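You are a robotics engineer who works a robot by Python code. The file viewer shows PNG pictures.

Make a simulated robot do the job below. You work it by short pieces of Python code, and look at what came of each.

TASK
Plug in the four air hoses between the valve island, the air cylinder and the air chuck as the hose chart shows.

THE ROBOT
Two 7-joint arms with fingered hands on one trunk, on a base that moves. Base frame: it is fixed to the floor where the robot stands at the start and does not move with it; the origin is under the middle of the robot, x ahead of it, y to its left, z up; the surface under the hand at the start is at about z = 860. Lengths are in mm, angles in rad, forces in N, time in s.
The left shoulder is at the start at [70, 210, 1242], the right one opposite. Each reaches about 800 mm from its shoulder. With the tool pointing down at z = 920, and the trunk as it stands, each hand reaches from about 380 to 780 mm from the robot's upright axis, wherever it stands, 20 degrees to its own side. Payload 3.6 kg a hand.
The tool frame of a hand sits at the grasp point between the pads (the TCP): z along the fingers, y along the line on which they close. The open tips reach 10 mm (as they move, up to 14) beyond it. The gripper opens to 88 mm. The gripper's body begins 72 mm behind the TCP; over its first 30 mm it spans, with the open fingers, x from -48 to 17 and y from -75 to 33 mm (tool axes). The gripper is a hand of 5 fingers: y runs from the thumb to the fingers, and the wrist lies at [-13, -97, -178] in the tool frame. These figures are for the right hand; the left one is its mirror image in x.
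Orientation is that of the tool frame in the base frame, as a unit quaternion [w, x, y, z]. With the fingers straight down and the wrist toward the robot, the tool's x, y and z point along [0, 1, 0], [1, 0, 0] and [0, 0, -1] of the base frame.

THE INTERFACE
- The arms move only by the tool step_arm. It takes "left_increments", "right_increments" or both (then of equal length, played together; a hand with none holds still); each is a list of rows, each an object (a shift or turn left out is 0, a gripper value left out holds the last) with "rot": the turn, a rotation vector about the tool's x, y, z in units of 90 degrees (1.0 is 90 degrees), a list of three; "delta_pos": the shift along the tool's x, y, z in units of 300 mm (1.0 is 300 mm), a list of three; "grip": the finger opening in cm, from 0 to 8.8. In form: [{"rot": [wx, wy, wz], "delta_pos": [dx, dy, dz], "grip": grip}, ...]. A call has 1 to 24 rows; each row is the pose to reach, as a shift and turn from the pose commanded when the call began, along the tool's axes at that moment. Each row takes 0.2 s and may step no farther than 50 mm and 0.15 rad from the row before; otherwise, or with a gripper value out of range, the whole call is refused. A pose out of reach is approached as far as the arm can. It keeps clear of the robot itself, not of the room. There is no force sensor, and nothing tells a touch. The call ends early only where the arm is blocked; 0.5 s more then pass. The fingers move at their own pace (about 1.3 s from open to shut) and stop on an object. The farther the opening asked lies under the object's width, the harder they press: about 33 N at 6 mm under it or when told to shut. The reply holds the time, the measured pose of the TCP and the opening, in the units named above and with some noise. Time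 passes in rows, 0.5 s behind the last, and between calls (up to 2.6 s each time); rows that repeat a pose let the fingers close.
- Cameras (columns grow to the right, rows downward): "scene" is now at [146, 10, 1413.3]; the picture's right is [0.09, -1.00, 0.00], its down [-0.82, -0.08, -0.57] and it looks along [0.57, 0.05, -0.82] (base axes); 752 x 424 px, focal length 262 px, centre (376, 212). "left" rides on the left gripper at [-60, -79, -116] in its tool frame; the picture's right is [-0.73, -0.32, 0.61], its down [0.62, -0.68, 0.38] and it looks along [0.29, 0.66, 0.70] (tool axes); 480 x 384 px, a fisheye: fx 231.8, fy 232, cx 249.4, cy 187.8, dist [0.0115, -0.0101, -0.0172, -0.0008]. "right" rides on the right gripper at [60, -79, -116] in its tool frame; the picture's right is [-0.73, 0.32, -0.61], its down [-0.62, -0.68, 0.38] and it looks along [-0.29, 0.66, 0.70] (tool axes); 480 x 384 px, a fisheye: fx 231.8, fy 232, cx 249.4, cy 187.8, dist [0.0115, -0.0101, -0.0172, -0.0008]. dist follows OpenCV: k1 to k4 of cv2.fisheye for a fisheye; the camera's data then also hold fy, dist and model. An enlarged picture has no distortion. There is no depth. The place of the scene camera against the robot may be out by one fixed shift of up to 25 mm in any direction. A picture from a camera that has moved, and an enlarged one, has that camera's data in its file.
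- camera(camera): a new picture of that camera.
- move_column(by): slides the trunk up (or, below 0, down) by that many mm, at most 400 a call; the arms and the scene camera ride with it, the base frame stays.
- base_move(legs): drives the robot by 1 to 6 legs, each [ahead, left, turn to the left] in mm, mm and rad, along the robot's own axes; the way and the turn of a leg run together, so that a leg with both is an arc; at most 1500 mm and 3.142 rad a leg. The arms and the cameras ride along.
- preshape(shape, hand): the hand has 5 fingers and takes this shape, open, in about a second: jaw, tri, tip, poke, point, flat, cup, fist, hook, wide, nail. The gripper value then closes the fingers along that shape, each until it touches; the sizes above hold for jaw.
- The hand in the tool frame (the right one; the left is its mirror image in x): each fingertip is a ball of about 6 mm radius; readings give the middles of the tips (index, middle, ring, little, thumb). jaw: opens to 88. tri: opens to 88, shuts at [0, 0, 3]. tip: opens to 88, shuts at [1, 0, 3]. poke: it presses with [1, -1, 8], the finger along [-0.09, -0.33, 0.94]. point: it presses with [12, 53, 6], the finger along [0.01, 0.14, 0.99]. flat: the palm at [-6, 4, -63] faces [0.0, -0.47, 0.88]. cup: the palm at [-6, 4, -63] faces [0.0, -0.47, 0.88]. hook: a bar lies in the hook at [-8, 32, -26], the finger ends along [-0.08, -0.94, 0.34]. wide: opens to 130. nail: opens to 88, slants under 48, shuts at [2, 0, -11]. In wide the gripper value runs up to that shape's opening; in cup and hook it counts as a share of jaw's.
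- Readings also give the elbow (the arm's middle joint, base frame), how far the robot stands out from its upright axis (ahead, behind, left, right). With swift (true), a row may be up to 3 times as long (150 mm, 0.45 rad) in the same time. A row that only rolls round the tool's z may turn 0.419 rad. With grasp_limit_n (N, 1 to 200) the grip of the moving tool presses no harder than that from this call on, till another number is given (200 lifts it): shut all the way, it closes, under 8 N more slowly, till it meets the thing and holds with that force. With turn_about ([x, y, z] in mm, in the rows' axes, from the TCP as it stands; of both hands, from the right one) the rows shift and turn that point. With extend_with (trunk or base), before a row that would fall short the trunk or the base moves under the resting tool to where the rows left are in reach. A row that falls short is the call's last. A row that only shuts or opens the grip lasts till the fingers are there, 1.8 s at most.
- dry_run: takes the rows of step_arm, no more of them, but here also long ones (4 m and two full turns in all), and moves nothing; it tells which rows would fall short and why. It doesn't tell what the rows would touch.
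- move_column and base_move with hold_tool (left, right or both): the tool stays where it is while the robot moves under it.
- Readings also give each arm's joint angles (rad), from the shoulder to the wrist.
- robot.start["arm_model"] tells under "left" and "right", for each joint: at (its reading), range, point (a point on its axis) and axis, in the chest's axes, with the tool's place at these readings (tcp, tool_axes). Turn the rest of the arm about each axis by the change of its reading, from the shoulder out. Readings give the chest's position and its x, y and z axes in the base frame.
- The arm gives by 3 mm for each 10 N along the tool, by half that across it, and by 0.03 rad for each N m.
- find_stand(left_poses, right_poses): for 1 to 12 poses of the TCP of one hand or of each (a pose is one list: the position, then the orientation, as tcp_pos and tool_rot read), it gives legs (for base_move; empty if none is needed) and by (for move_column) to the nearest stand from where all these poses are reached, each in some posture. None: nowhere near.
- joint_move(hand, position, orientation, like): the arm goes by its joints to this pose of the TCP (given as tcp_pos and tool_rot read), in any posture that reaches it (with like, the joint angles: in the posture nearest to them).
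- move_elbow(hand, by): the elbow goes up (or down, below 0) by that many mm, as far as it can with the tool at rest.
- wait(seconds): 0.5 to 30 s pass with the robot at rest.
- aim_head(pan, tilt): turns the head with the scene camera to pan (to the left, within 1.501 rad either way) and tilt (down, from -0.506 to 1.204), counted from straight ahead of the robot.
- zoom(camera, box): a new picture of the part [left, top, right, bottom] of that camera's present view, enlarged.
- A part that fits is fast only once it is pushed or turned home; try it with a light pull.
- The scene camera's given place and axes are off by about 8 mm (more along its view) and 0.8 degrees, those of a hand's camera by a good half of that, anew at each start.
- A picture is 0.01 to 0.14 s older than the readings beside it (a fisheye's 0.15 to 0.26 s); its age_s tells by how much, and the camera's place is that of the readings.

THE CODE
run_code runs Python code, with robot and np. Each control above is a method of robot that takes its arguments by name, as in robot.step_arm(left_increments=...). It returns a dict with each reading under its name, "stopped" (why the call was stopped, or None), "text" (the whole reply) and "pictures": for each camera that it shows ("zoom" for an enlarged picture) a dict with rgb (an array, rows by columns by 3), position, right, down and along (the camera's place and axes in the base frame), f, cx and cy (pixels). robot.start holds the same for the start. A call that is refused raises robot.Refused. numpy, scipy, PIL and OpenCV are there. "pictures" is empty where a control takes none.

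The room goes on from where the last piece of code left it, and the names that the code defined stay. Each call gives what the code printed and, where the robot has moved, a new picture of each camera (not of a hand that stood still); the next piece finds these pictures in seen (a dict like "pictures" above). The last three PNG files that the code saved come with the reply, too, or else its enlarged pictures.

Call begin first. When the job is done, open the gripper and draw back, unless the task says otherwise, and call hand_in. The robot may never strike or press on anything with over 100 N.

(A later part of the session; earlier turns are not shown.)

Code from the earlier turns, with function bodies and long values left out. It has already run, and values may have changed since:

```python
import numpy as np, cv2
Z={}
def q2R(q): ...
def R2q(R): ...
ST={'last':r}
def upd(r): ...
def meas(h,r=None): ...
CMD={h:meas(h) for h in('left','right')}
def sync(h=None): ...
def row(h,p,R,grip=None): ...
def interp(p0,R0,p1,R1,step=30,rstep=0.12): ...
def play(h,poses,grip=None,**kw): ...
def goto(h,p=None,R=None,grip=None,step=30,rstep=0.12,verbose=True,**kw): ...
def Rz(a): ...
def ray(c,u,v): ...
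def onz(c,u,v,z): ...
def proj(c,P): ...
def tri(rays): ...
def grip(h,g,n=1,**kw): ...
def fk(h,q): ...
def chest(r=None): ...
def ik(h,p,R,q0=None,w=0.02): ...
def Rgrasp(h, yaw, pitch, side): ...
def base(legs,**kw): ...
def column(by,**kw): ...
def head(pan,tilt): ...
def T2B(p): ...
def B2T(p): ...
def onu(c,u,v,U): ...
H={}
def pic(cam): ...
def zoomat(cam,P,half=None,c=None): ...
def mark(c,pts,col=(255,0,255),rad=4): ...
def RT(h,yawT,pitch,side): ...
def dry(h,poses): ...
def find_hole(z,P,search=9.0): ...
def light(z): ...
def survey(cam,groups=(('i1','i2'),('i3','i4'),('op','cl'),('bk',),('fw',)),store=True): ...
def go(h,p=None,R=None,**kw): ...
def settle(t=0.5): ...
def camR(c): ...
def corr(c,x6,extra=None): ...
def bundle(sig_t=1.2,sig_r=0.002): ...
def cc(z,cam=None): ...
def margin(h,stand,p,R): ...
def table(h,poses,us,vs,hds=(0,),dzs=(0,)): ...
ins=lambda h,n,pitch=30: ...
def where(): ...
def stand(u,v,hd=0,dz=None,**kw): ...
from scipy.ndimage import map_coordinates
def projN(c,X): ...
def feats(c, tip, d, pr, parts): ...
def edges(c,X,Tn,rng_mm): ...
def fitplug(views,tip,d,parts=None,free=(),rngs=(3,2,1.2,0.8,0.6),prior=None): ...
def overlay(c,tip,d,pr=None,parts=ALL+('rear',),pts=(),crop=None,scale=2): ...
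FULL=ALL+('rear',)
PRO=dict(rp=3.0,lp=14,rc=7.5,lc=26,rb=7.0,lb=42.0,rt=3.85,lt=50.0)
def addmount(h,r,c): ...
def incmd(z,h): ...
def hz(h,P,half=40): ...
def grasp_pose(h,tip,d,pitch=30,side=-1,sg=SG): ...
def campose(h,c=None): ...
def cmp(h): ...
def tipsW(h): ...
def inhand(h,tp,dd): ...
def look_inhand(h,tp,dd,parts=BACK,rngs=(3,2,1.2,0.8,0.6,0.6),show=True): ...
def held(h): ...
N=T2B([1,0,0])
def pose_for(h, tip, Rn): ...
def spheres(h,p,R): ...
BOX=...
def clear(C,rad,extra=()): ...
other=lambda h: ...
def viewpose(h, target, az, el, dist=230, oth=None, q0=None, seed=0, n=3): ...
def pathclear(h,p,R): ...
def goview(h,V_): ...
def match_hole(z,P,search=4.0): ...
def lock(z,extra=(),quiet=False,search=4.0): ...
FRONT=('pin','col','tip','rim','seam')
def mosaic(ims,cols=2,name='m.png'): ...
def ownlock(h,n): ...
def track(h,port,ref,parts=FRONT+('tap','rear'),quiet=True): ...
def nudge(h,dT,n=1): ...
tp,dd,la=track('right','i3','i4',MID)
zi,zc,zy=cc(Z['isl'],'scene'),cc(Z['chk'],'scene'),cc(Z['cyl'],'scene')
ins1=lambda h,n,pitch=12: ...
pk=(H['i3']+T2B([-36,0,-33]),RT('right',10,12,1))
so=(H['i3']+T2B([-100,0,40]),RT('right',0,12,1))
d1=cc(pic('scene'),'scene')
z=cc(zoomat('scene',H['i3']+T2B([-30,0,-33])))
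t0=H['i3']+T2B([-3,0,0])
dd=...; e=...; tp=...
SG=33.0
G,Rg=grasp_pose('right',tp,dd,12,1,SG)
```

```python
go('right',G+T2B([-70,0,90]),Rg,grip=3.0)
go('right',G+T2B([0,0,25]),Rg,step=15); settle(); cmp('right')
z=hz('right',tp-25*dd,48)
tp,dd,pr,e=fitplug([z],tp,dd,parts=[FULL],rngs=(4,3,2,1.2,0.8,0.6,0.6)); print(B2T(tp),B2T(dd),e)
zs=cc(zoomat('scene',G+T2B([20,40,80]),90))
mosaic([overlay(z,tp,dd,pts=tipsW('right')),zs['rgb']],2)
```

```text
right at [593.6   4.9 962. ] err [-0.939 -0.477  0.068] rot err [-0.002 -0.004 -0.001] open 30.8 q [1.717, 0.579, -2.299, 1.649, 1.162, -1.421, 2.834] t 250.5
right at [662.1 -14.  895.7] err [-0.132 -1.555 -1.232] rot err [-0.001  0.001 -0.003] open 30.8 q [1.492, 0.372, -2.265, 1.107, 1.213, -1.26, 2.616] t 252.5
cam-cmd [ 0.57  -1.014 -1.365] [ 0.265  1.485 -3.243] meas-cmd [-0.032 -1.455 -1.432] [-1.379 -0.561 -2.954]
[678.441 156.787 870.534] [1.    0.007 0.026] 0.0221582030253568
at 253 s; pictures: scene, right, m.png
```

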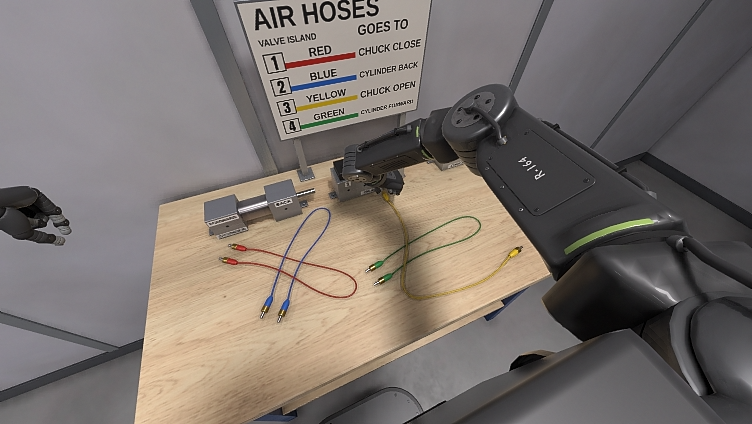

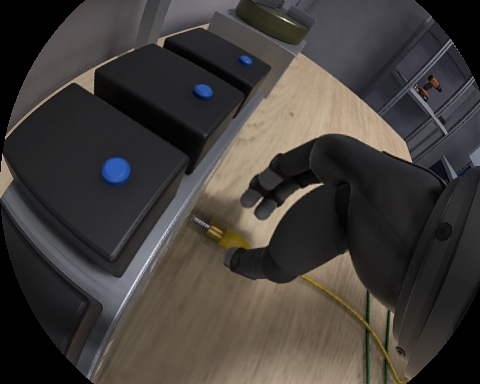

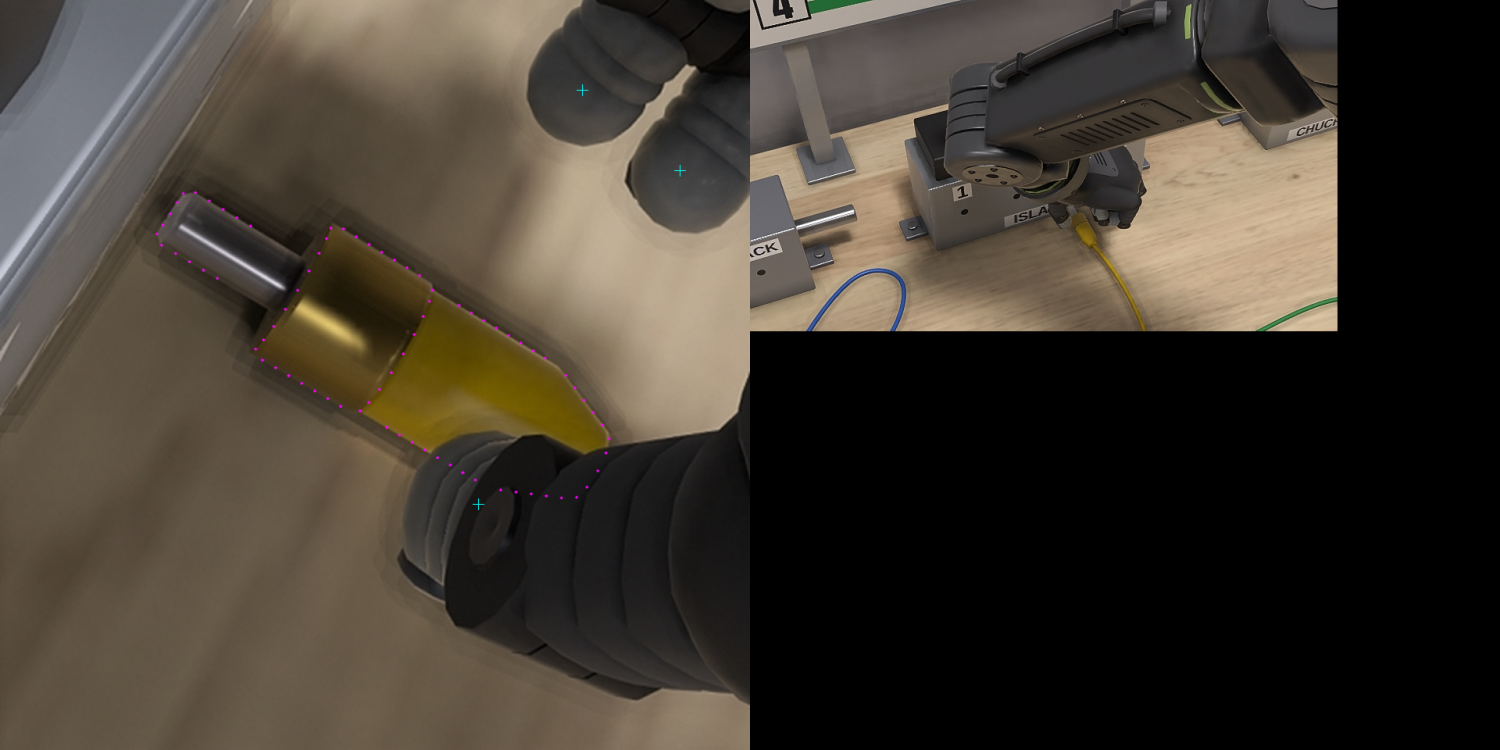

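```python
BOX[1]=((682,745),(75,292),(860,968)); BOX[2]=((682,800),(-195,-62),(860,992))
tg=H['i3']-20*N
qlow=np.array([0.636,0.287,-0.824,1.167,1.882,-0.929,2.041])
VA=viewpose('left',tg,70,12,dist=290,q0=qlow,n=4)
print(pathclear('left',*VA),dry('left',interp(*CMD['left'],*VA,80,0.3))['text'][:300])
```

```text
view cost 0.17 tcp [518.565 280.68  957.466] az 70 el 12 dist 292 clear 35 hand 65 q [ 0.545  0.167 -0.972  1.197  2.016 -0.698  1.745] zT [ 0.184 -0.877  0.444] yT [-0.121 -0.469 -0.875]
[34.991 65.466] every row is in reach
left fingertips at the last pose, as now bent (base frame): [[570.0, 130.0, 951.0], [567.0, 176.0, 944.0], [555.0, 185.0, 946.0], [545.0, 192.0, 947.0], [573.0, 139.0, 967.0]]
at 253 s; pictures: scene
```

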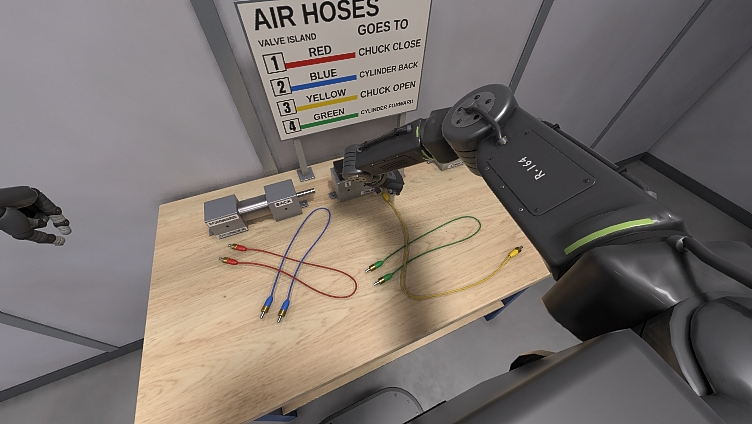

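```python
goview('left',VA)
z1=cc(zoomat('left',H['i3']+T2B([-20,40,60]),110))
mosaic([cv2.resize(z1['rgb'][::-1,::-1],None,fx=2,fy=2)],1)
```

```text
path [34.991 65.466]
left at [571.9 139.1 960.4] err [-1.037 -0.303  2.934] rot err [ 0.001  0.003 -0.005] open 4.5 q [0.698, 0.255, -1.271, 1.229, 2.41, -0.541, 1.576] t 259.5
at 260 s; pictures: scene, left, m.png
```

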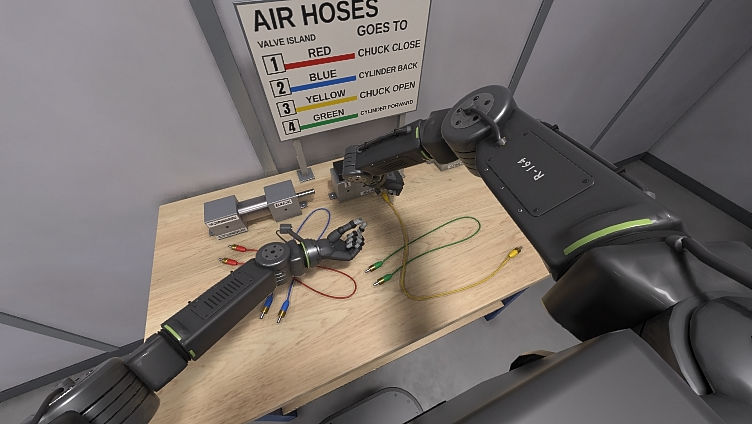

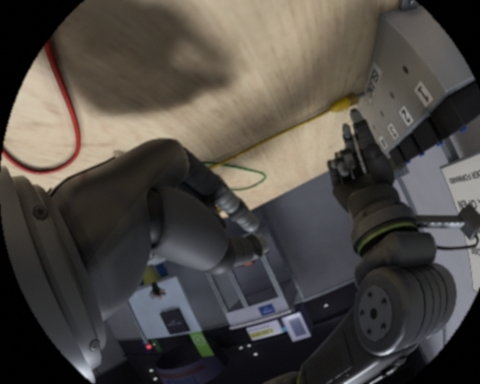

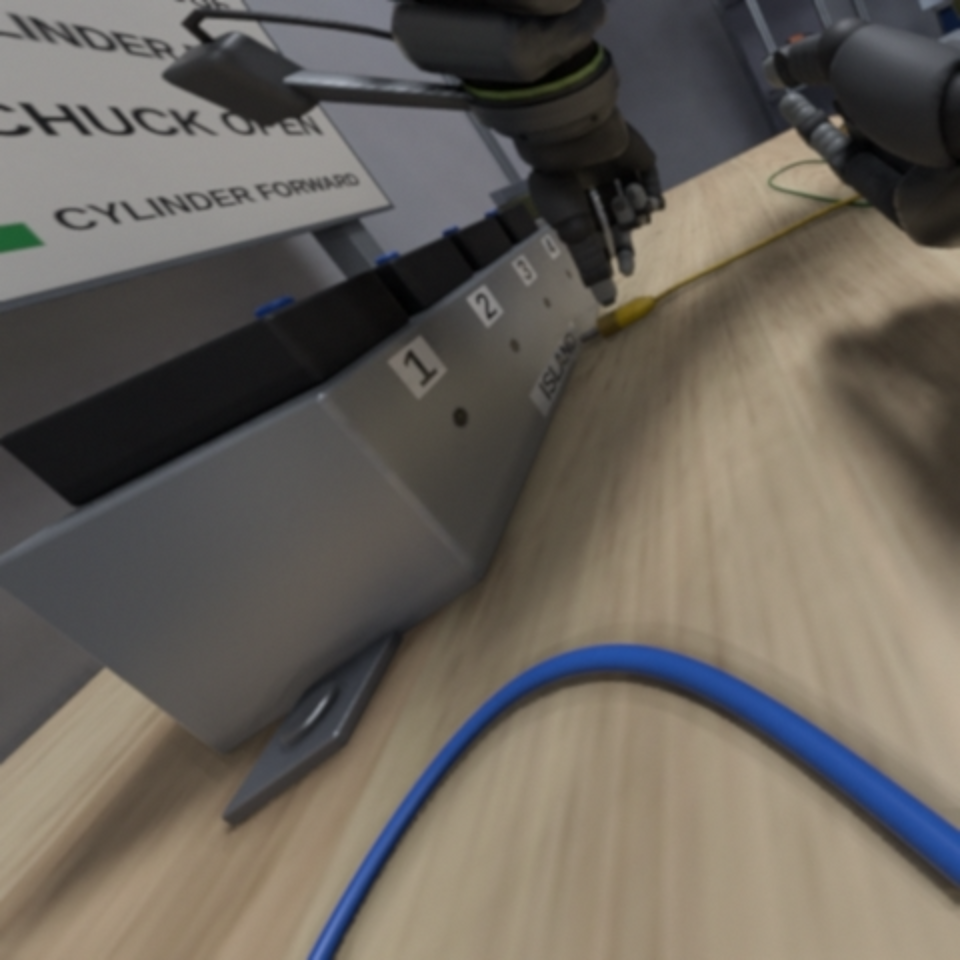

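```python
ims=[]
def look_inhand(h,tp,dd,parts=FRONT,rngs=(3,2,1.2,0.8,0.6,0.6),show=True):
    z=hz(h,tp-22*dd,44)
    tp,dd,pr,e=fitplug([z],tp,dd,parts=[parts],rngs=rngs)
    a,b=inhand(h,tp-SG*dd,dd); ft=ST['last'][h+'_fingertips']; print('inhand',a,b,'dirT',B2T(dd),'e',round(e,3),'open',ST['last'][h+'_opening'],ft[0],ft[1],ft[4])
    if show: ims.append(cv2.resize(overlay(z,tp,dd,pts=tipsW(h)),(640,640),interpolation=cv2.INTER_AREA))
    return tp,dd
def side_img(h,P,half=40):
    z=cc(zoomat(other(h),P,half)); ims.append(cv2.resize(z['rgb'][::-1,::-1],(640,640),interpolation=cv2.INTER_CUBIC)); return z
G,Rg=grasp_pose('right',tp,dd,12,1,SG)
go('right',G+[0,0,5],Rg,step=8,grip=2.4); settle()
tp,dd=look_inhand('right',tp,dd,show=False)
G,Rg=grasp_pose('right',tp,dd,12,1,SG)
go('right',G+[0,0,-1.5],Rg,step=3); settle(); cmp('right')
tp,dd=look_inhand('right',tp,dd); side_img('right',G)
grip('right',0.0,grasp_limit_n=8); settle()
tp,dd=look_inhand('right',tp,dd); side_img('right',G)
mosaic(ims,2)
```

```text
right at [662.5 -15.1 876.8] err [-0.938 -2.318 -0.798] rot err [ 0.001 -0.001 -0.006] open 23.4 q [1.435, 0.346, -2.26, 1.038, 1.197, -1.232, 2.613] t 262.1
inhand [0.062 0.271 8.225] [ 0.985 -0.008  0.173] dirT [0.999 0.015 0.036] e 0.027 open 23.4 [7.6, 18.0, 3.1] [-6.8, 17.7, 3.0] [-0.6, -19.3, 2.2]
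right at [664.7 -13.9 872.4] err [ 0.219 -0.566  1.4  ] rot err [-0.    -0.001 -0.006] open 23.6 q [1.415, 0.335, -2.255, 1.007, 1.194, -1.218, 2.597] t 264.0
cam-cmd [-1.014 -1.978  0.835] [ 2.092  1.372 -3.533] meas-cmd [ 0.119 -0.766  1.7  ] [-0.205 -0.5   -5.909]
inhand [-0.45  -0.753  2.149] [ 0.986 -0.001  0.167] dirT [0.999 0.016 0.042] e 0.033 open 23.5 [7.6, 18.0, 3.1] [-6.8, 16.8, 2.6] [-0.6, -19.3, 2.2]
inhand [-0.659 -1.781  2.176] [ 0.983 -0.003  0.183] dirT [1.    0.018 0.026] e 0.032 open 11.5 [5.8, 10.6, 2.6] [-7.0, 9.6, 3.4] [-0.3, -11.4, 1.8]
at 266 s; pictures: scene, right, m.png
```

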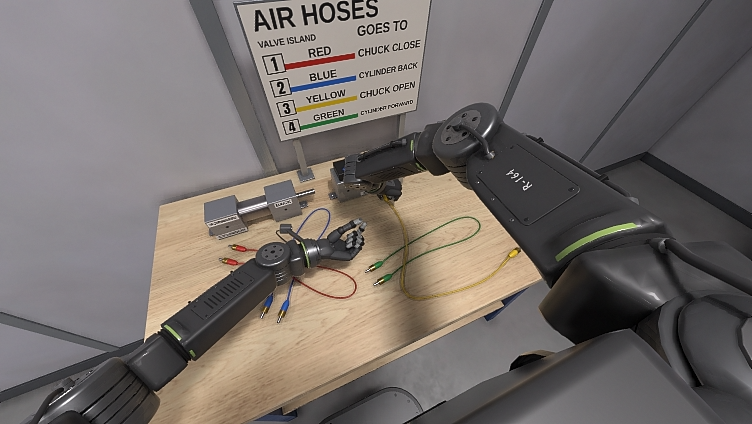

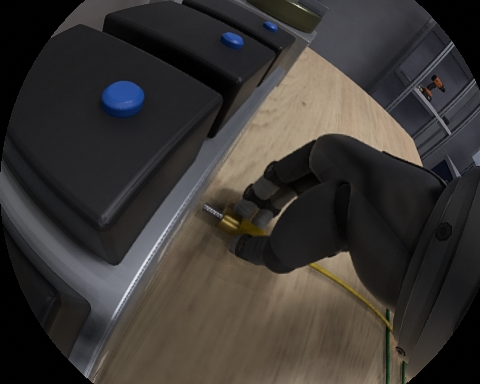

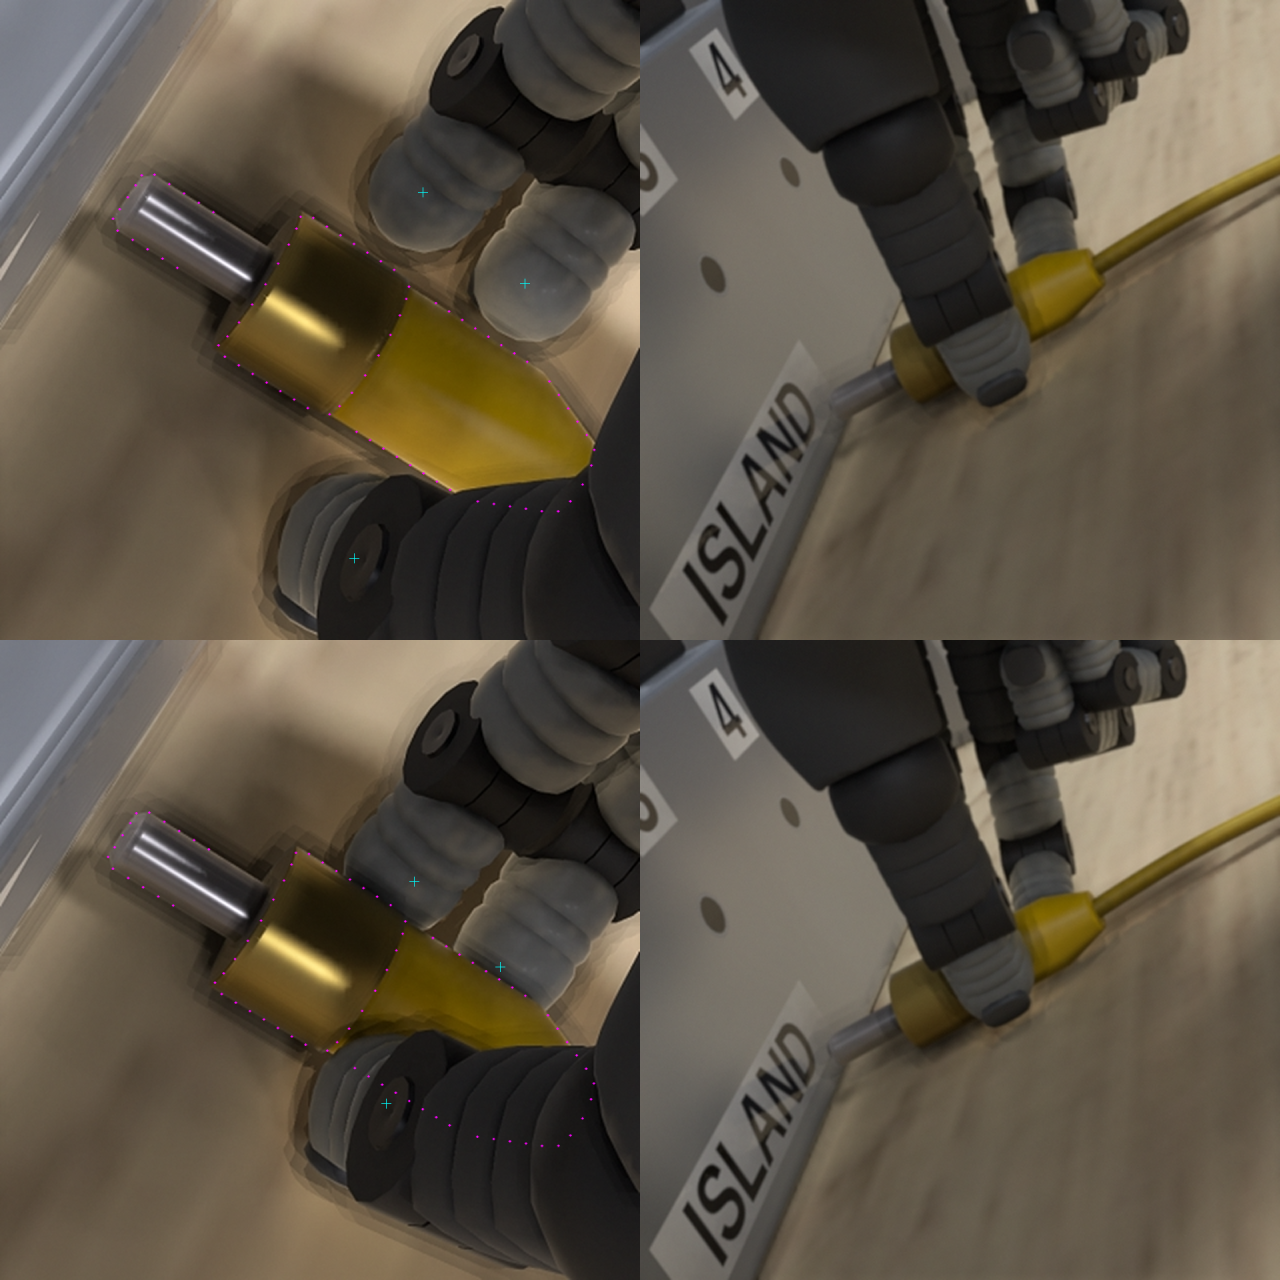

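```python
ims=[]
grip('right',0.0,n=3,grasp_limit_n=24); settle()
tp,dd=look_inhand('right',tp,dd); IH=inhand('right',tp,dd)
go('right',CMD['right'][0]+T2B([-6,0,12]),step=6)
go('right',*pose_for('right',H['i3']-25*N,CMD['right'][1]),step=8); settle()
tp,dd=look_inhand('right',*held('right'),show=False)
settle(5)
tp,dd=look_inhand('right',*held('right')); IH=inhand('right',tp,dd)
zo=cc(zoomat('right',H['i3']-20*N,60)); lo=lock(zo)
la=lock(cc(zoomat('left',H['i3']-25*N,45)))
ims+= [cv2.resize(overlay(z,tp,dd,pts=H.values()),(640,640),interpolation=cv2.INTER_AREA) for z in(lo,la)]
mosaic(ims,2)
```

```text
inhand [ 14.833 -12.18  -20.966] [ 0.871 -0.443 -0.213] dirT [0.8   0.456 0.389] e 0.025 open 6.4 [9.1, 3.7, 2.1] [-8.9, 11.9, 4.3] [-6.8, -8.7, 1.6]
right at [659.4 -13.2 883.8] err [ 0.721 -1.394  0.8  ] rot err [-0.    -0.001 -0.006] open 0.0 q [1.456, 0.368, -2.255, 1.096, 1.182, -1.248, 2.628] t 269.9
DRY: right hand would fall short: row 3 (row 3: joint 3, 6 at its end (1 is at the shoulder); short by 11.0 mm and 0.227 rad; no clear posture reaches the last pose from here; it does with the base 100.0 mm ahead and 0.0 to the left; it does with the tool turned by [0.017, -0.524, -0.035] rad about the base axes; with extend_with the robot looks for a place from which the rows are in reach)
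right fingertips at the last pose, as now bent (base frame): [[624.0, -15.0, 882.0], [612.0, -5.0, 885.0], [619.0, 10.0, 937.0], [614.0, 16.0, 944.0], [622.0, -6.0, 885.0]]
Traceback (most recent call last):
  File "code39", line 6, in <module>
    go('right',*pose_for('right',H['i3']-25*N,CMD['right'][1]),step=8); settle()
    ~~^^^^^^^^^^^^^^^^^^^^^^^^^^^^^^^^^^^^^^^^^^^^^^^^^^^^^^^^^^^^^^^^
  File "code11", line 6, in go
    print('DRY:',d['text']); raise RuntimeError('not in reach')
                             ^^^^^^^^^^^^^^^^^^^^^^^^^^^^^^^^^^
RuntimeError: not in reach
at 270 s; pictures: scene, right, 420_zoom.png
```

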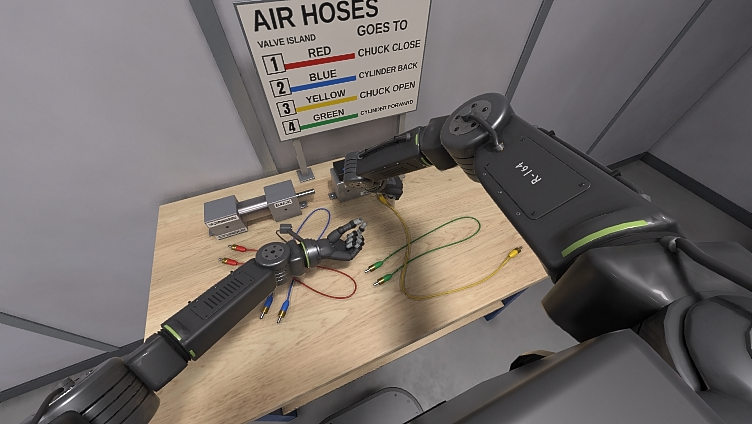

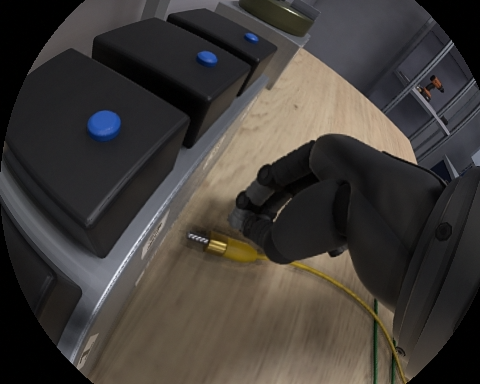

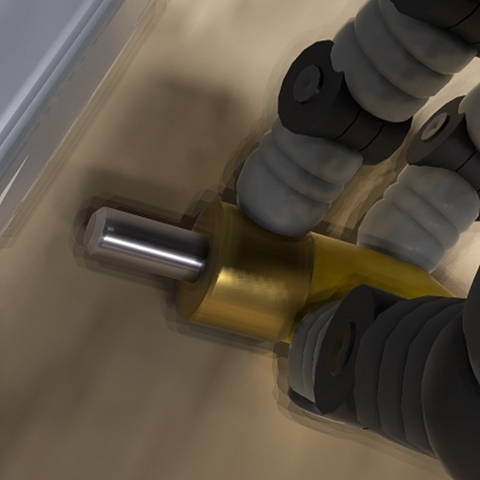

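```python
grip('right',2.8); go('right',CMD['right'][0]+[0,0,12],verbose=False); settle()
def locate(h,tp,dd,parts=FULL,zax=None,half=55,wide=True):
    z=hz(h,tp-25*dd,half)
    zz=869.5 if zax is None else zax
    pri=lambda t,d:np.tile([((t-25*d)[2]-zz)*0.03,(d[2]-0.02)*3],10)
    best=None
    offs=[(0,0,0)]+([(a,b,c) for a in(-5,0,5) for b in(-6,0,6) for c in(-15,0,15)] if wide else [])
    for a,b,c in offs:
        d0=Rz(c)@dd; t0=tp-25*dd+25*d0+a*dd+b*np.cross([0,0,1],dd)
        t,d,pr,e=fitplug([z],t0,d0,parts=[parts],rngs=(4,2,1),prior=pri)
        X,Tn=feats(z,t,d,PRO,parts); ee,n,ok,sc_=edges(z,X,Tn,0.8); sc2=np.mean(ok&(np.linalg.norm(ee-projN(z,X),axis=1)/sc_<0.3))
        if best is None or sc2>best[0]: best=(sc2,t,d)
        if sc2>0.66: break
    t,d,pr,e=fitplug([z],best[1],best[2],parts=[parts],rngs=(1,0.6,0.6),prior=pri)
    print('plug',B2T(t),B2T(d),'score %.2f'%best[0],round(e,3)); return t,d,z
z=pic('right'); zc_=incmd(z,'right'); zc_['model']='fisheye'
t0=T2B([676,167,869.5]); tp,dd,z=locate('right',t0,T2B(Rz(18)@[1,0,0]))
mosaic([overlay(z,tp,dd,pts=tipsW('right'))],1)
```

```text
plug [677.442 167.912 869.252] [1.    0.011 0.005] score 0.38 0.045
at 273 s; pictures: scene, right, m.png
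```

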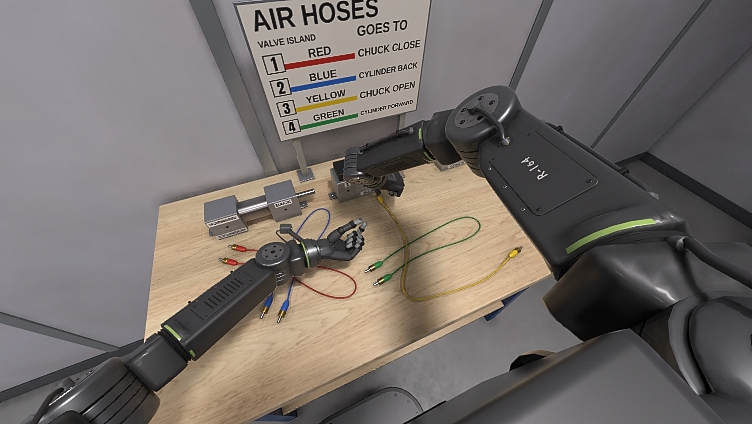

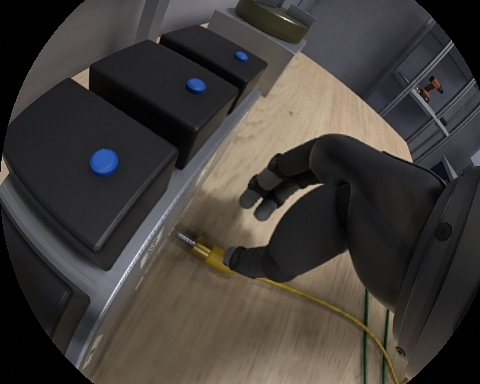

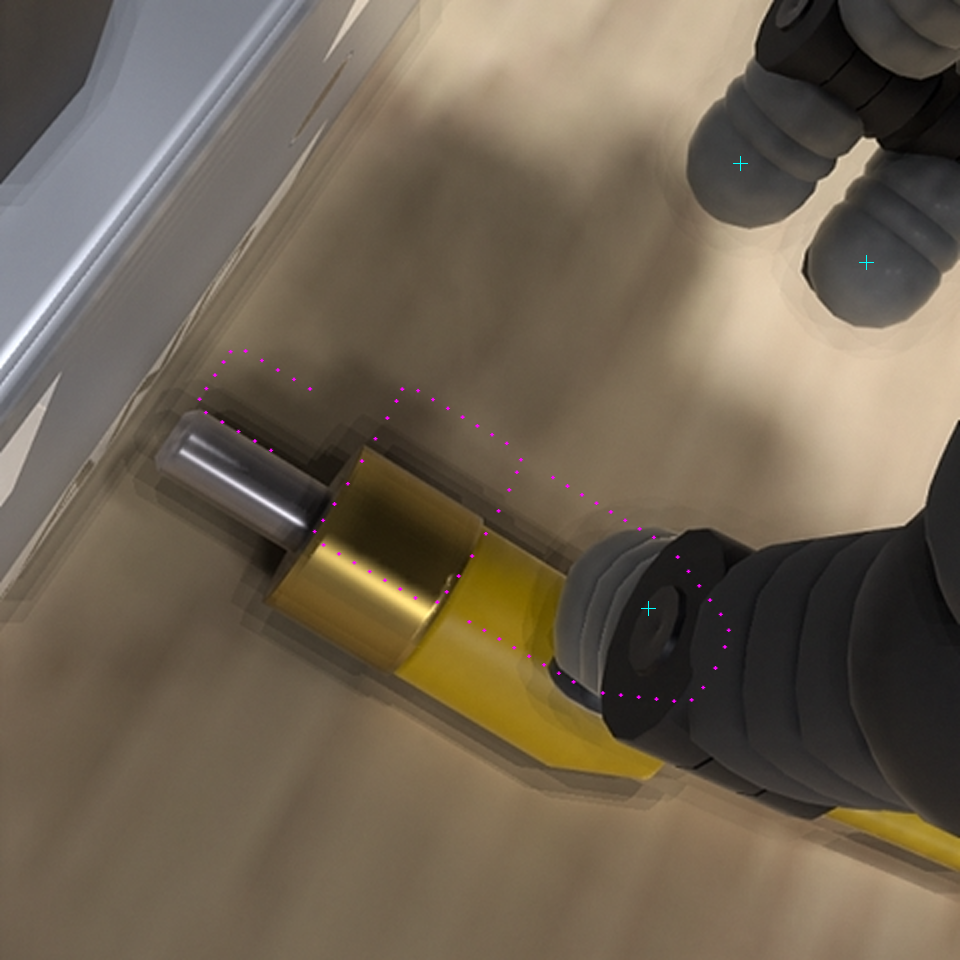

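```python
def coarse(z,tp,dd,span=18,dyaw=30,zz=869.5):
    hsv=cv2.cvtColor(cv2.GaussianBlur(z['rgb'],(0,0),1.0),cv2.COLOR_RGB2HSV).astype(np.float32)
    m=np.clip((hsv[...,1]-115)/40,0,1)*(hsv[...,2]>30)
    sc_=z['f']/((tp-z['position'])@z['along']); m=cv2.GaussianBlur(m.astype(np.float32),(0,0),max(0.5,sc_*0.7))
    mid=tp-25*dd; mid[2]=zz; best=(-1e9,None,None); gx=np.arange(-span,span+.1,1.5); A,B=np.meshgrid(gx,gx); off=np.c_[A.ravel(),B.ravel(),0*A.ravel()]
    for c in np.arange(-dyaw,dyaw+1,4):
        d=Rz(c)@dd; d[2]=0; d/=np.linalg.norm(d); t=mid+25*d; w=np.cross(d,z['position']-mid); w/=np.linalg.norm(w)
        pin=[t-s_*d+k*w for s_ in np.arange(17,42,3) for k in(-5,0,5)]+[t-47*d+k*w for k in(-3,0,3)]
        pout=[t-s_*d+k*w for s_ in np.arange(14,46,3) for k in(-10,10)]+[t-s_*d+k*w for s_ in(2,5,8) for k in(-6,0,6)]+[t-s_*d+k*w for s_ in(53,57) for k in(-6,6)]
        Pn=np.array(pin+pout); wt=np.r_[np.ones(len(pin)),-np.ones(len(pout))]
        uv=projN(z,(Pn[None]+off[:,None]).reshape(-1,3))-0.5
        sc2=(map_coordinates(m,[uv[:,1],uv[:,0]],order=1).reshape(len(off),-1)*wt).sum(1)/len(pin); i=np.argmax(sc2)
        if sc2[i]>best[0]: best=(sc2[i],t+off[i],d)
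    return best
def locate(h,tp,dd,parts=FULL,half=55,span=15,dyaw=30,z=None,zz=869.5):
    z=z or (hz(h,tp-25*dd,half) if h!='scene' else cc(zoomat('scene',tp-25*dd)))
    s0,t,d=coarse(z,tp,dd,span,dyaw,zz)
    k=0.2 if h=='scene' else 0.01
    pri=lambda t,d:np.tile([((t-25*d)[2]-zz)*k,(d[2]-0.02)*3],10)
    t,d,pr,e=fitplug([z],t,d,parts=[parts],rngs=(3,2,1.2,0.8,0.6,0.6),prior=pri)
    print('plug',B2T(t),B2T(d),'coarse %.2f score %.2f'%(s0,score(z,t,d,parts)),round(e,3)); return t,d,z
def score(z,t,d,parts):
    X,Tn=feats(z,t,d,PRO,parts); ee,n,ok,sc_=edges(z,X,Tn,0.8); return np.mean(ok&(np.linalg.norm(ee-projN(z,X),axis=1)/sc_<0.3))
tp,dd,z=locate('right',tp,dd,z=z)
ims=[cv2.resize(overlay(z,tp,dd),(640,640))]
SG=32.0
G,Rg=grasp_pose('right',tp,dd,12,1,SG)
go('right',G+[0,0,18],Rg,step=8,grip=2.5)
go('right',G+[0,0,5],Rg,step=8); settle()
tp,dd=look_inhand('right',tp,dd,show=False)
G,Rg=grasp_pose('right',tp,dd,12,1,SG)
go('right',G+[0,0,-2],Rg,step=3); settle()
tp,dd=look_inhand('right',tp,dd,show=False)
grip('right',0.0,grasp_limit_n=7); settle()
tp,dd=look_inhand('right',tp,dd)
for F in(10,13):
    grip('right',0.0,n=3,grasp_limit_n=F); settle(1.5); print(F)
    tp,dd=look_inhand('right',tp,dd)
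mosaic(ims,2)
```

```text
plug [677.718 174.061 868.638] [ 1.    -0.008  0.02 ] coarse 0.81 score 0.77 0.029
right at [667.    2.9 889.8] err [-1.228 -1.444  0.852] rot err [ 0.002  0.001 -0.   ] open 22.4 q [1.471, 0.325, -2.26, 1.073, 1.229, -1.276, 2.635] t 273.8
right at [668.6   2.5 876.9] err [ 0.372 -1.844  0.952] rot err [ 0.002  0.003 -0.   ] open 23.2 q [1.431, 0.304, -2.253, 1.016, 1.222, -1.255, 2.621] t 274.6
inhand [-0.161 -1.204  6.379] [ 0.985 -0.005  0.173] dirT [ 0.999 -0.003  0.036] e 0.028 open 23.2 [7.3, 17.8, 2.7] [-7.5, 17.6, 3.1] [0.1, -19.1, 2.8]
right at [669.2   0.9 871.6] err [ 0.131 -4.459  0.991] rot err [-0.     0.001 -0.005] open 23.4 q [1.415, 0.293, -2.251, 0.986, 1.22, -1.248, 2.615] t 275.8
inhand [-0.298 -0.29   2.201] [ 0.988 -0.015  0.152] dirT [0.998 0.012 0.057] e 0.044 open 23.6 [7.3, 17.8, 2.7] [-7.5, 17.6, 3.1] [0.1, -19.1, 2.8]
inhand [-0.587 -0.37   2.669] [ 0.98  -0.095  0.177] dirT [0.995 0.091 0.03 ] e 0.043 open 7.9 [8.5, 11.1, 3.9] [-7.9, 12.3, 3.0] [-0.8, -11.2, 3.3]
10
inhand [-0.472 -0.262  2.517] [ 0.983 -0.083  0.164] dirT [0.996 0.08  0.044] e 0.035 open 8.1 [7.1, 11.0, 3.6] [-6.6, 11.9, 3.2] [-0.4, -9.8, 3.0]
13
inhand [-0.694 -0.169  2.516] [ 0.981 -0.07   0.179] dirT [0.997 0.067 0.029] e 0.033 open 7.4 [7.1, 11.0, 3.6] [-8.2, 12.0, 2.4] [-0.4, -9.8, 3.0]
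at 283 s; pictures: scene, right, m.png
```

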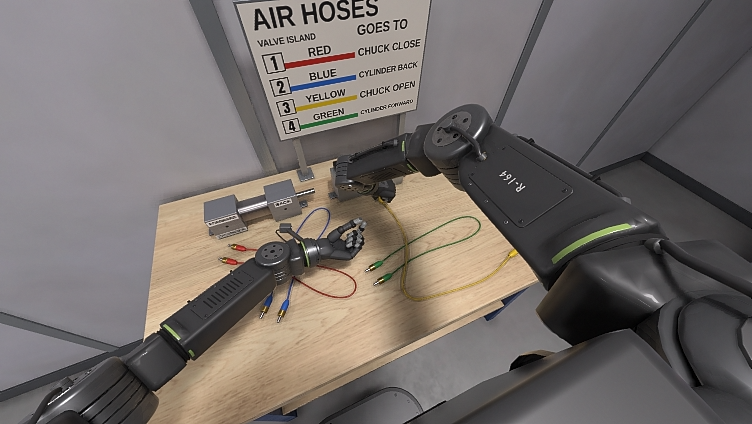

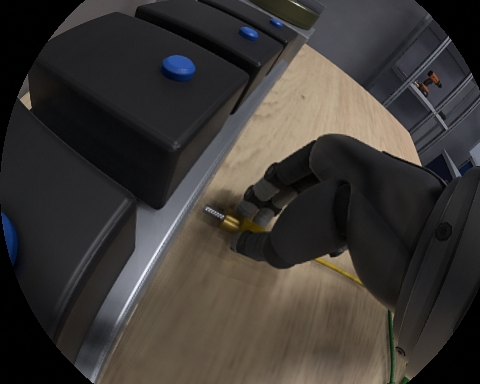

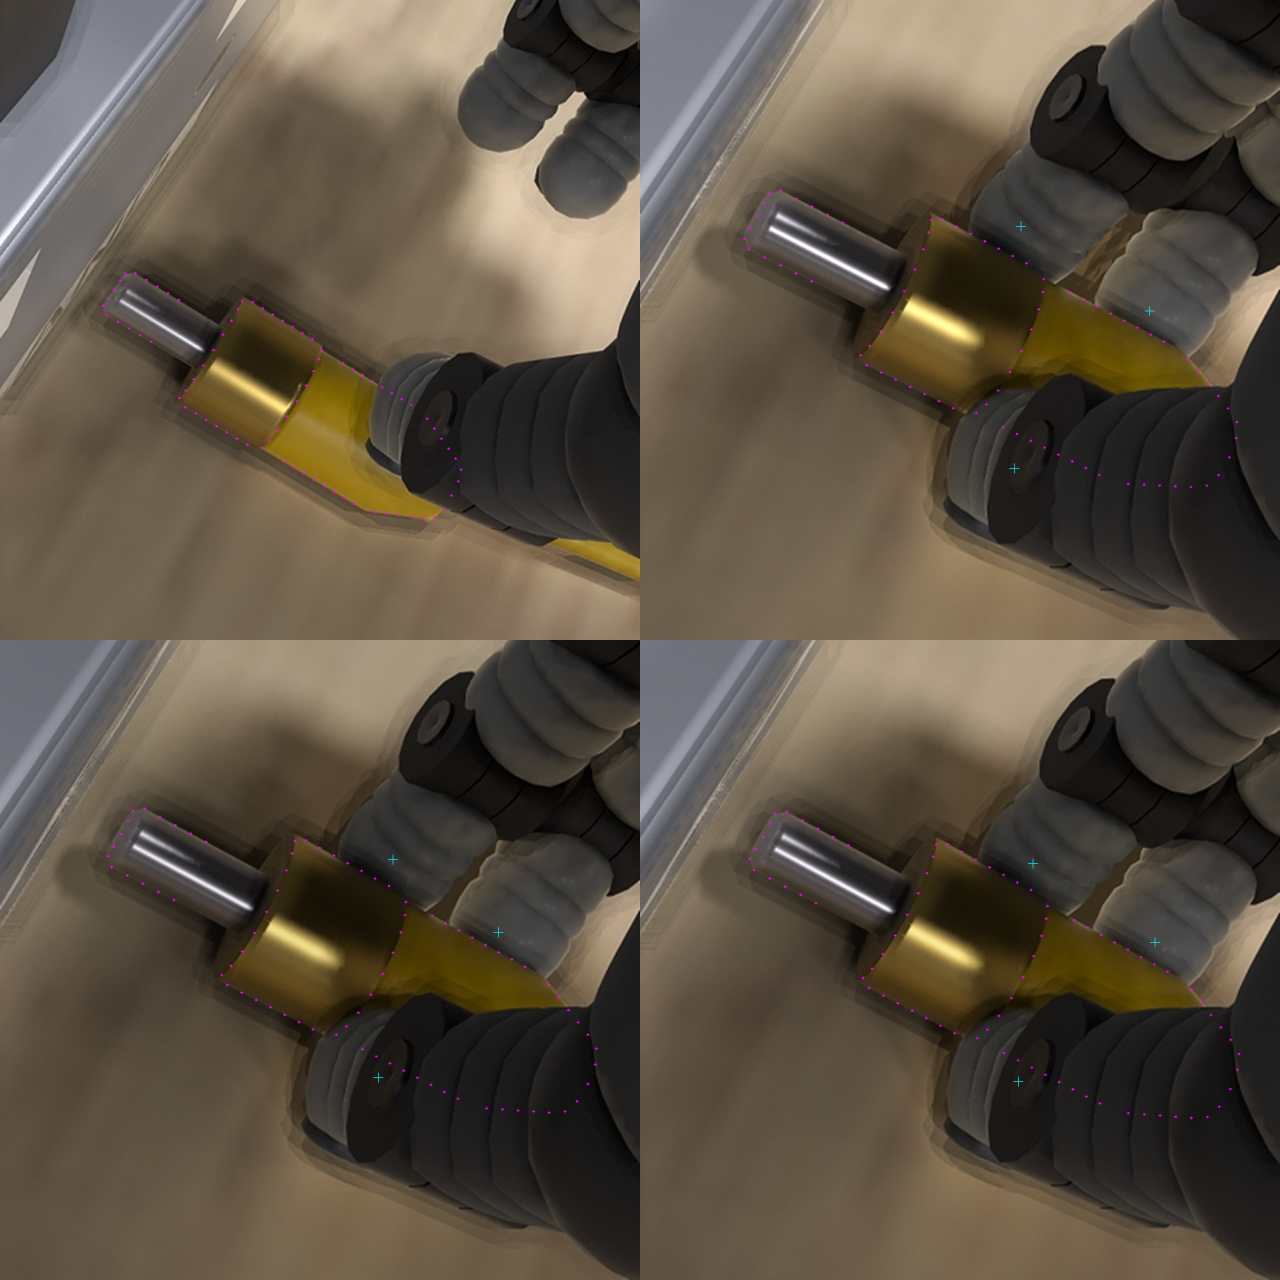

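```python
ims=[]; IH=inhand('right',tp,dd)
go('right',CMD['right'][0]+T2B([-6,0,12]),step=6); settle()
tp,dd=look_inhand('right',*held('right'),show=False); IH=inhand('right',tp,dd); assert abs(IH[1][1])<0.15
go('right',*pose_for('right',H['i3']-25*N,CMD['right'][1]),step=8); settle(3)
tp,dd=look_inhand('right',*held('right')); IH=inhand('right',tp,dd)
zo=cc(zoomat('right',H['i3']-20*N,50)); lo=lock(zo)
la=lock(cc(zoomat('left',H['i3']-25*N,45)))
tp,dd,pr,e=fitplug([lo,la],tp,dd,parts=[FRONT,FRONT+('tap','rear')],rngs=(3,2,1.2,0.8,0.6,0.6)); print('tip-hole',B2T(tp-H['i3']),B2T(dd),e)
ims+= [cv2.resize(overlay(z,tp,dd,pts=H.values()),(640,640),interpolation=cv2.INTER_AREA) for z in(lo,la)]
mosaic(ims[1:],2)
```

```text
right at [663.1   5.1 882.1] err [-0.167 -1.787 -0.509] rot err [ 0.002  0.001 -0.005] open 5.7 q [1.45, 0.325, -2.25, 1.077, 1.208, -1.276, 2.651] t 283.8
inhand [  6.225 -13.301 -20.281] [0.912 0.077 0.404] dirT [ 0.975 -0.08  -0.205] e 0.094 open 0.0 [7.1, 5.5, 4.5] [-7.7, 9.3, 2.5] [0.9, -4.0, 1.5]
right at [644. -21. 881.] err [-1.314 -0.885 -0.708] rot err [ 0.003 -0.006 -0.004] open 0.0 q [1.44, 0.522, -2.231, 1.36, 0.829, -1.225, 2.922] t 286.2
inhand [-6.303 10.388 11.22 ] [ 0.995 -0.101  0.011] dirT [0.904 0.173 0.391] e 0.059 open 0.0 [7.3, 2.0, 2.8] [-8.3, 3.9, 2.3] [-1.2, 2.1, -0.1]
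lock [('i3', 0.95)] [ 0.395  1.168 -0.651] [ 0.449 -0.058  0.18 ] res 0.005260811431732293
lock [('i2', 0.98), ('i3', 1.0), ('i4', 0.99), ('op', 0.93)] [ 0.489 -0.505  1.349] [ 0.837 -0.735 -1.894] res 0.06976555568834897
tip-hole [-26.697 -22.354 -29.429] [ 0.998 -0.062 -0.027] 0.04324132697749221
at 289 s; pictures: scene, right, m.png
```

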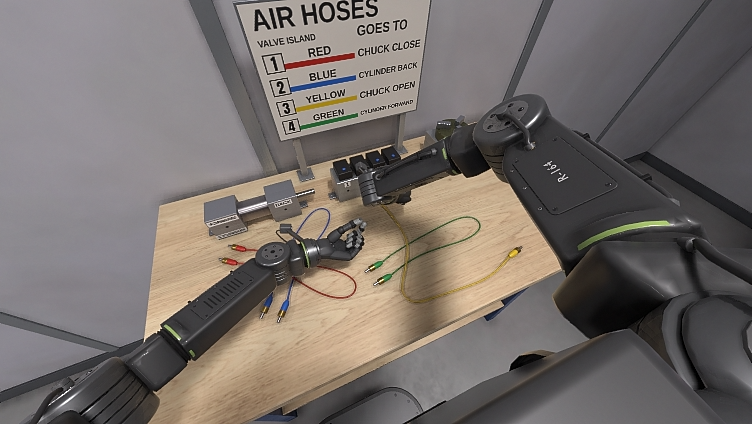

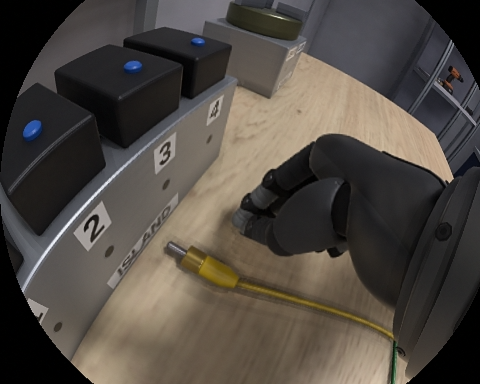

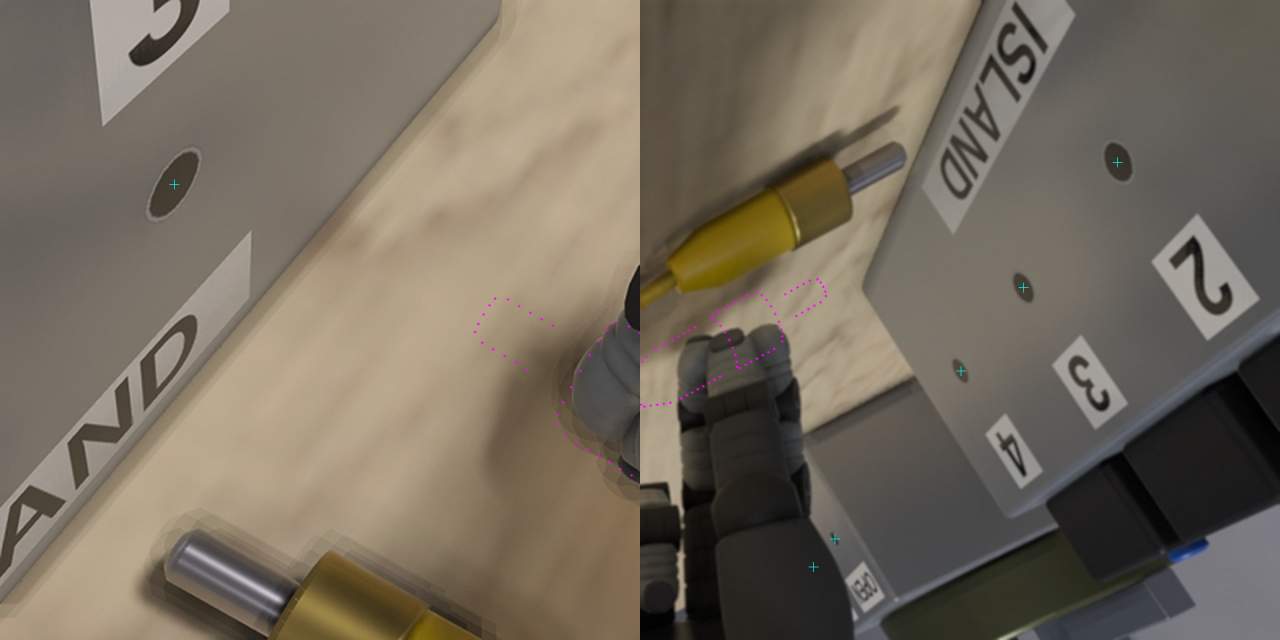

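```python
go('right',CMD['right'][0]+T2B([-10,0,35]),grip=2.8,verbose=False)
upd(robot.preshape(shape='tip',hand='right')); grip('right',2.6,grasp_limit_n=8)
go('right',T2B([635,185,905]),RT('right',0,25,1)); settle()
tp,dd,z=locate('right',T2B([672,185,869.5]),N)
ims=[cv2.resize(overlay(z,tp,dd),(640,640))]
PINCH=np.array([0,0,2.5]); SG=33.0
G,Rg=grasp_pose('right',tp,dd,25,1,SG)
VR=viewpose('left',tp-SG*dd,12,16,dist=270,oth=(G,Rg),n=5)
print(pathclear('left',*VR),dry('left',interp(*CMD['left'],*VR,80,0.3))['text'][:300])
mosaic(ims)
```

```text
right at [659.   16.6 904.3] err [-2.176 -0.631 -0.7  ] rot err [ 0.     0.001 -0.003] open 25.9 q [1.415, 0.463, -2.096, 1.351, 0.855, -1.386, 2.934] t 293.8
plug [670.035 176.904 870.785] [0.999 0.013 0.03 ] coarse 0.82 score 0.79 0.031
view cost 0.81 tcp [473.926 167.859 966.39 ] az 15 el 16 dist 311 clear 72 hand 59 q [ 0.417 -0.207 -1.228  1.419  2.617  0.704  2.764] zT [ 0.912 -0.064 -0.404] yT [-0.044 -0.997  0.058]
[31.146 22.832] every row is in reach
left fingertips at the last pose, as now bent (base frame): [[500.0, 30.0, 964.0], [468.0, 54.0, 989.0], [469.0, 58.0, 1004.0], [469.0, 60.0, 1015.0], [505.0, 48.0, 965.0]]
at 294 s; pictures: scene, right, m.png
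```

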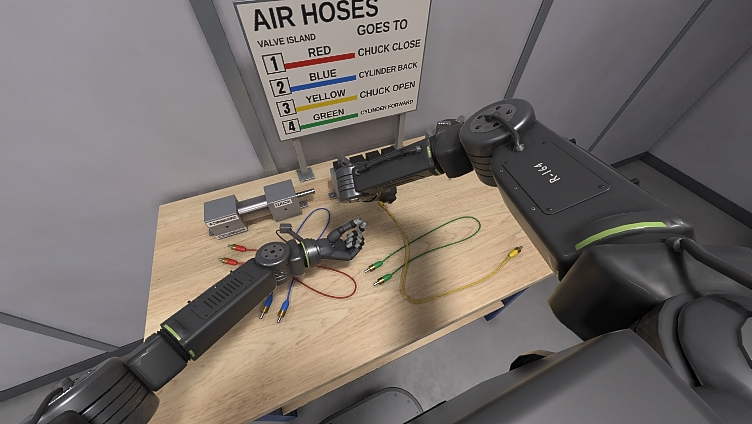

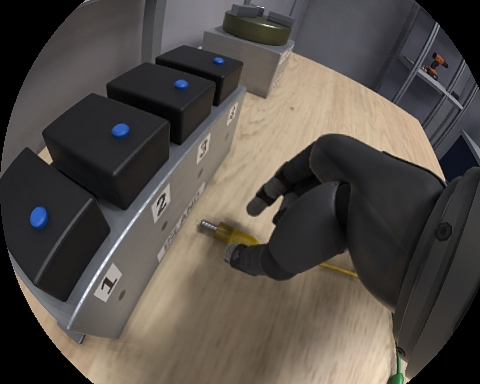

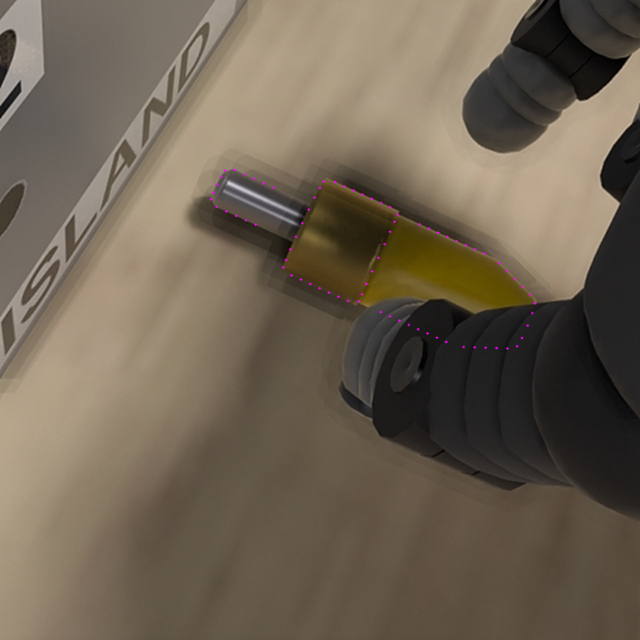

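```python
G,Rg=grasp_pose('right',tp,dd,20,1,SG)
go('right',G+[0,0,20],Rg,step=8)
go('left',CMD['left'][0]+T2B([-40,20,10]),verbose=False)
goview('left',VR)
go('right',G+[0,0,5],Rg,step=8); settle()
ims=[]
tp,dd=look_inhand('right',tp,dd,show=False)
G,Rg=grasp_pose('right',tp,dd,20,1,SG)
go('right',G+[0,0,-1.5],Rg,step=3); settle()
def upright(z,size=500,P=None):
    # rotate picture so that world up is up
    P=CMD['right'][0] if P is None else P
    a=proj(z,P); b=proj(z,P+[0,0,10]); ang=np.degrees(np.arctan2(b[0]-a[0],-(b[1]-a[1])))
    sc_=z['f']/((P-z['position'])@z['along']); k=size/(70*sc_)
    M=cv2.getRotationMatrix2D((float(a[0]),float(a[1])),ang,k); M[:,2]+=np.array([size/2,size*0.6])-a
    return cv2.warpAffine(z['rgb'],M,(size,size),flags=cv2.INTER_CUBIC)
def rear(h='right'):
    z=cc(zoomat(other(h),CMD[h][0],40)); im=upright(z,500,CMD[h][0]); ims.append(np.clip(im.astype(float)*1.5,0,255).astype(np.uint8))
tp,dd=look_inhand('right',tp,dd,show=False); rear()
grip('right',0.0,grasp_limit_n=5); settle()
tp,dd=look_inhand('right',tp,dd,show=False); rear()
grip('right',0.0,n=3,grasp_limit_n=10); settle(1.5)
tp,dd=look_inhand('right',tp,dd,show=False); rear()
mosaic(ims,3)
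```

```text
right at [659.    8.4 892. ] err [-1.165 -0.287 -0.136] rot err [ 0.002 -0.004  0.003] open 25.9 q [1.395, 0.45, -2.084, 1.267, 0.911, -1.351, 2.81] t 295.2
path [35.747 51.399]
left at [498.9  39.4 968. ] err [-2.146 -2.265  1.61 ] rot err [ 0.003  0.001 -0.   ] open 4.5 q [0.543, -0.178, -1.37, 1.419, 2.634, 0.784, 2.944] t 300.9
right at [660.8   6.  877.4] err [ 0.635 -2.687  0.264] rot err [ 0.002 -0.001  0.003] open 25.9 q [1.356, 0.431, -2.082, 1.211, 0.901, -1.323, 2.805] t 302.7
inhand [-3.211 -2.711  6.614] [0.942 0.014 0.335] dirT [ 1.    -0.002  0.008] e 0.032 open 25.9 [0.6, 19.5, 2.9] [-7.1, -3.4, -39.0] [0.4, -19.4, 1.0]
right at [658.8   9.2 869.9] err [-0.463 -2.52  -0.772] rot err [ 0.004 -0.002  0.001] open 25.9 q [1.339, 0.415, -2.077, 1.189, 0.904, -1.328, 2.813] t 304.2
inhand [0.621 0.658 1.76 ] [ 0.946 -0.005  0.325] dirT [1.    0.003 0.018] e 0.018 open 25.9 [0.6, 19.5, 2.9] [-7.1, -3.4, -39.0] [0.4, -19.4, 1.0]
inhand [-0.097 -2.181  0.87 ] [0.888 0.071 0.454] dirT [ 0.99  -0.072 -0.123] e 0.116 open 11.7 [0.8, 10.2, 3.4] [-7.0, -2.5, -48.3] [0.0, -12.0, 2.2]
inhand [ 0.486 -1.323  1.31 ] [ 0.935 -0.034  0.352] dirT [ 0.999  0.032 -0.011] e 0.032 open 10.9 [0.8, 10.2, 3.4] [-7.0, -2.5, -48.3] [-0.6, -11.2, 2.2]
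at 309 s; pictures: scene, right, left, m.png
```

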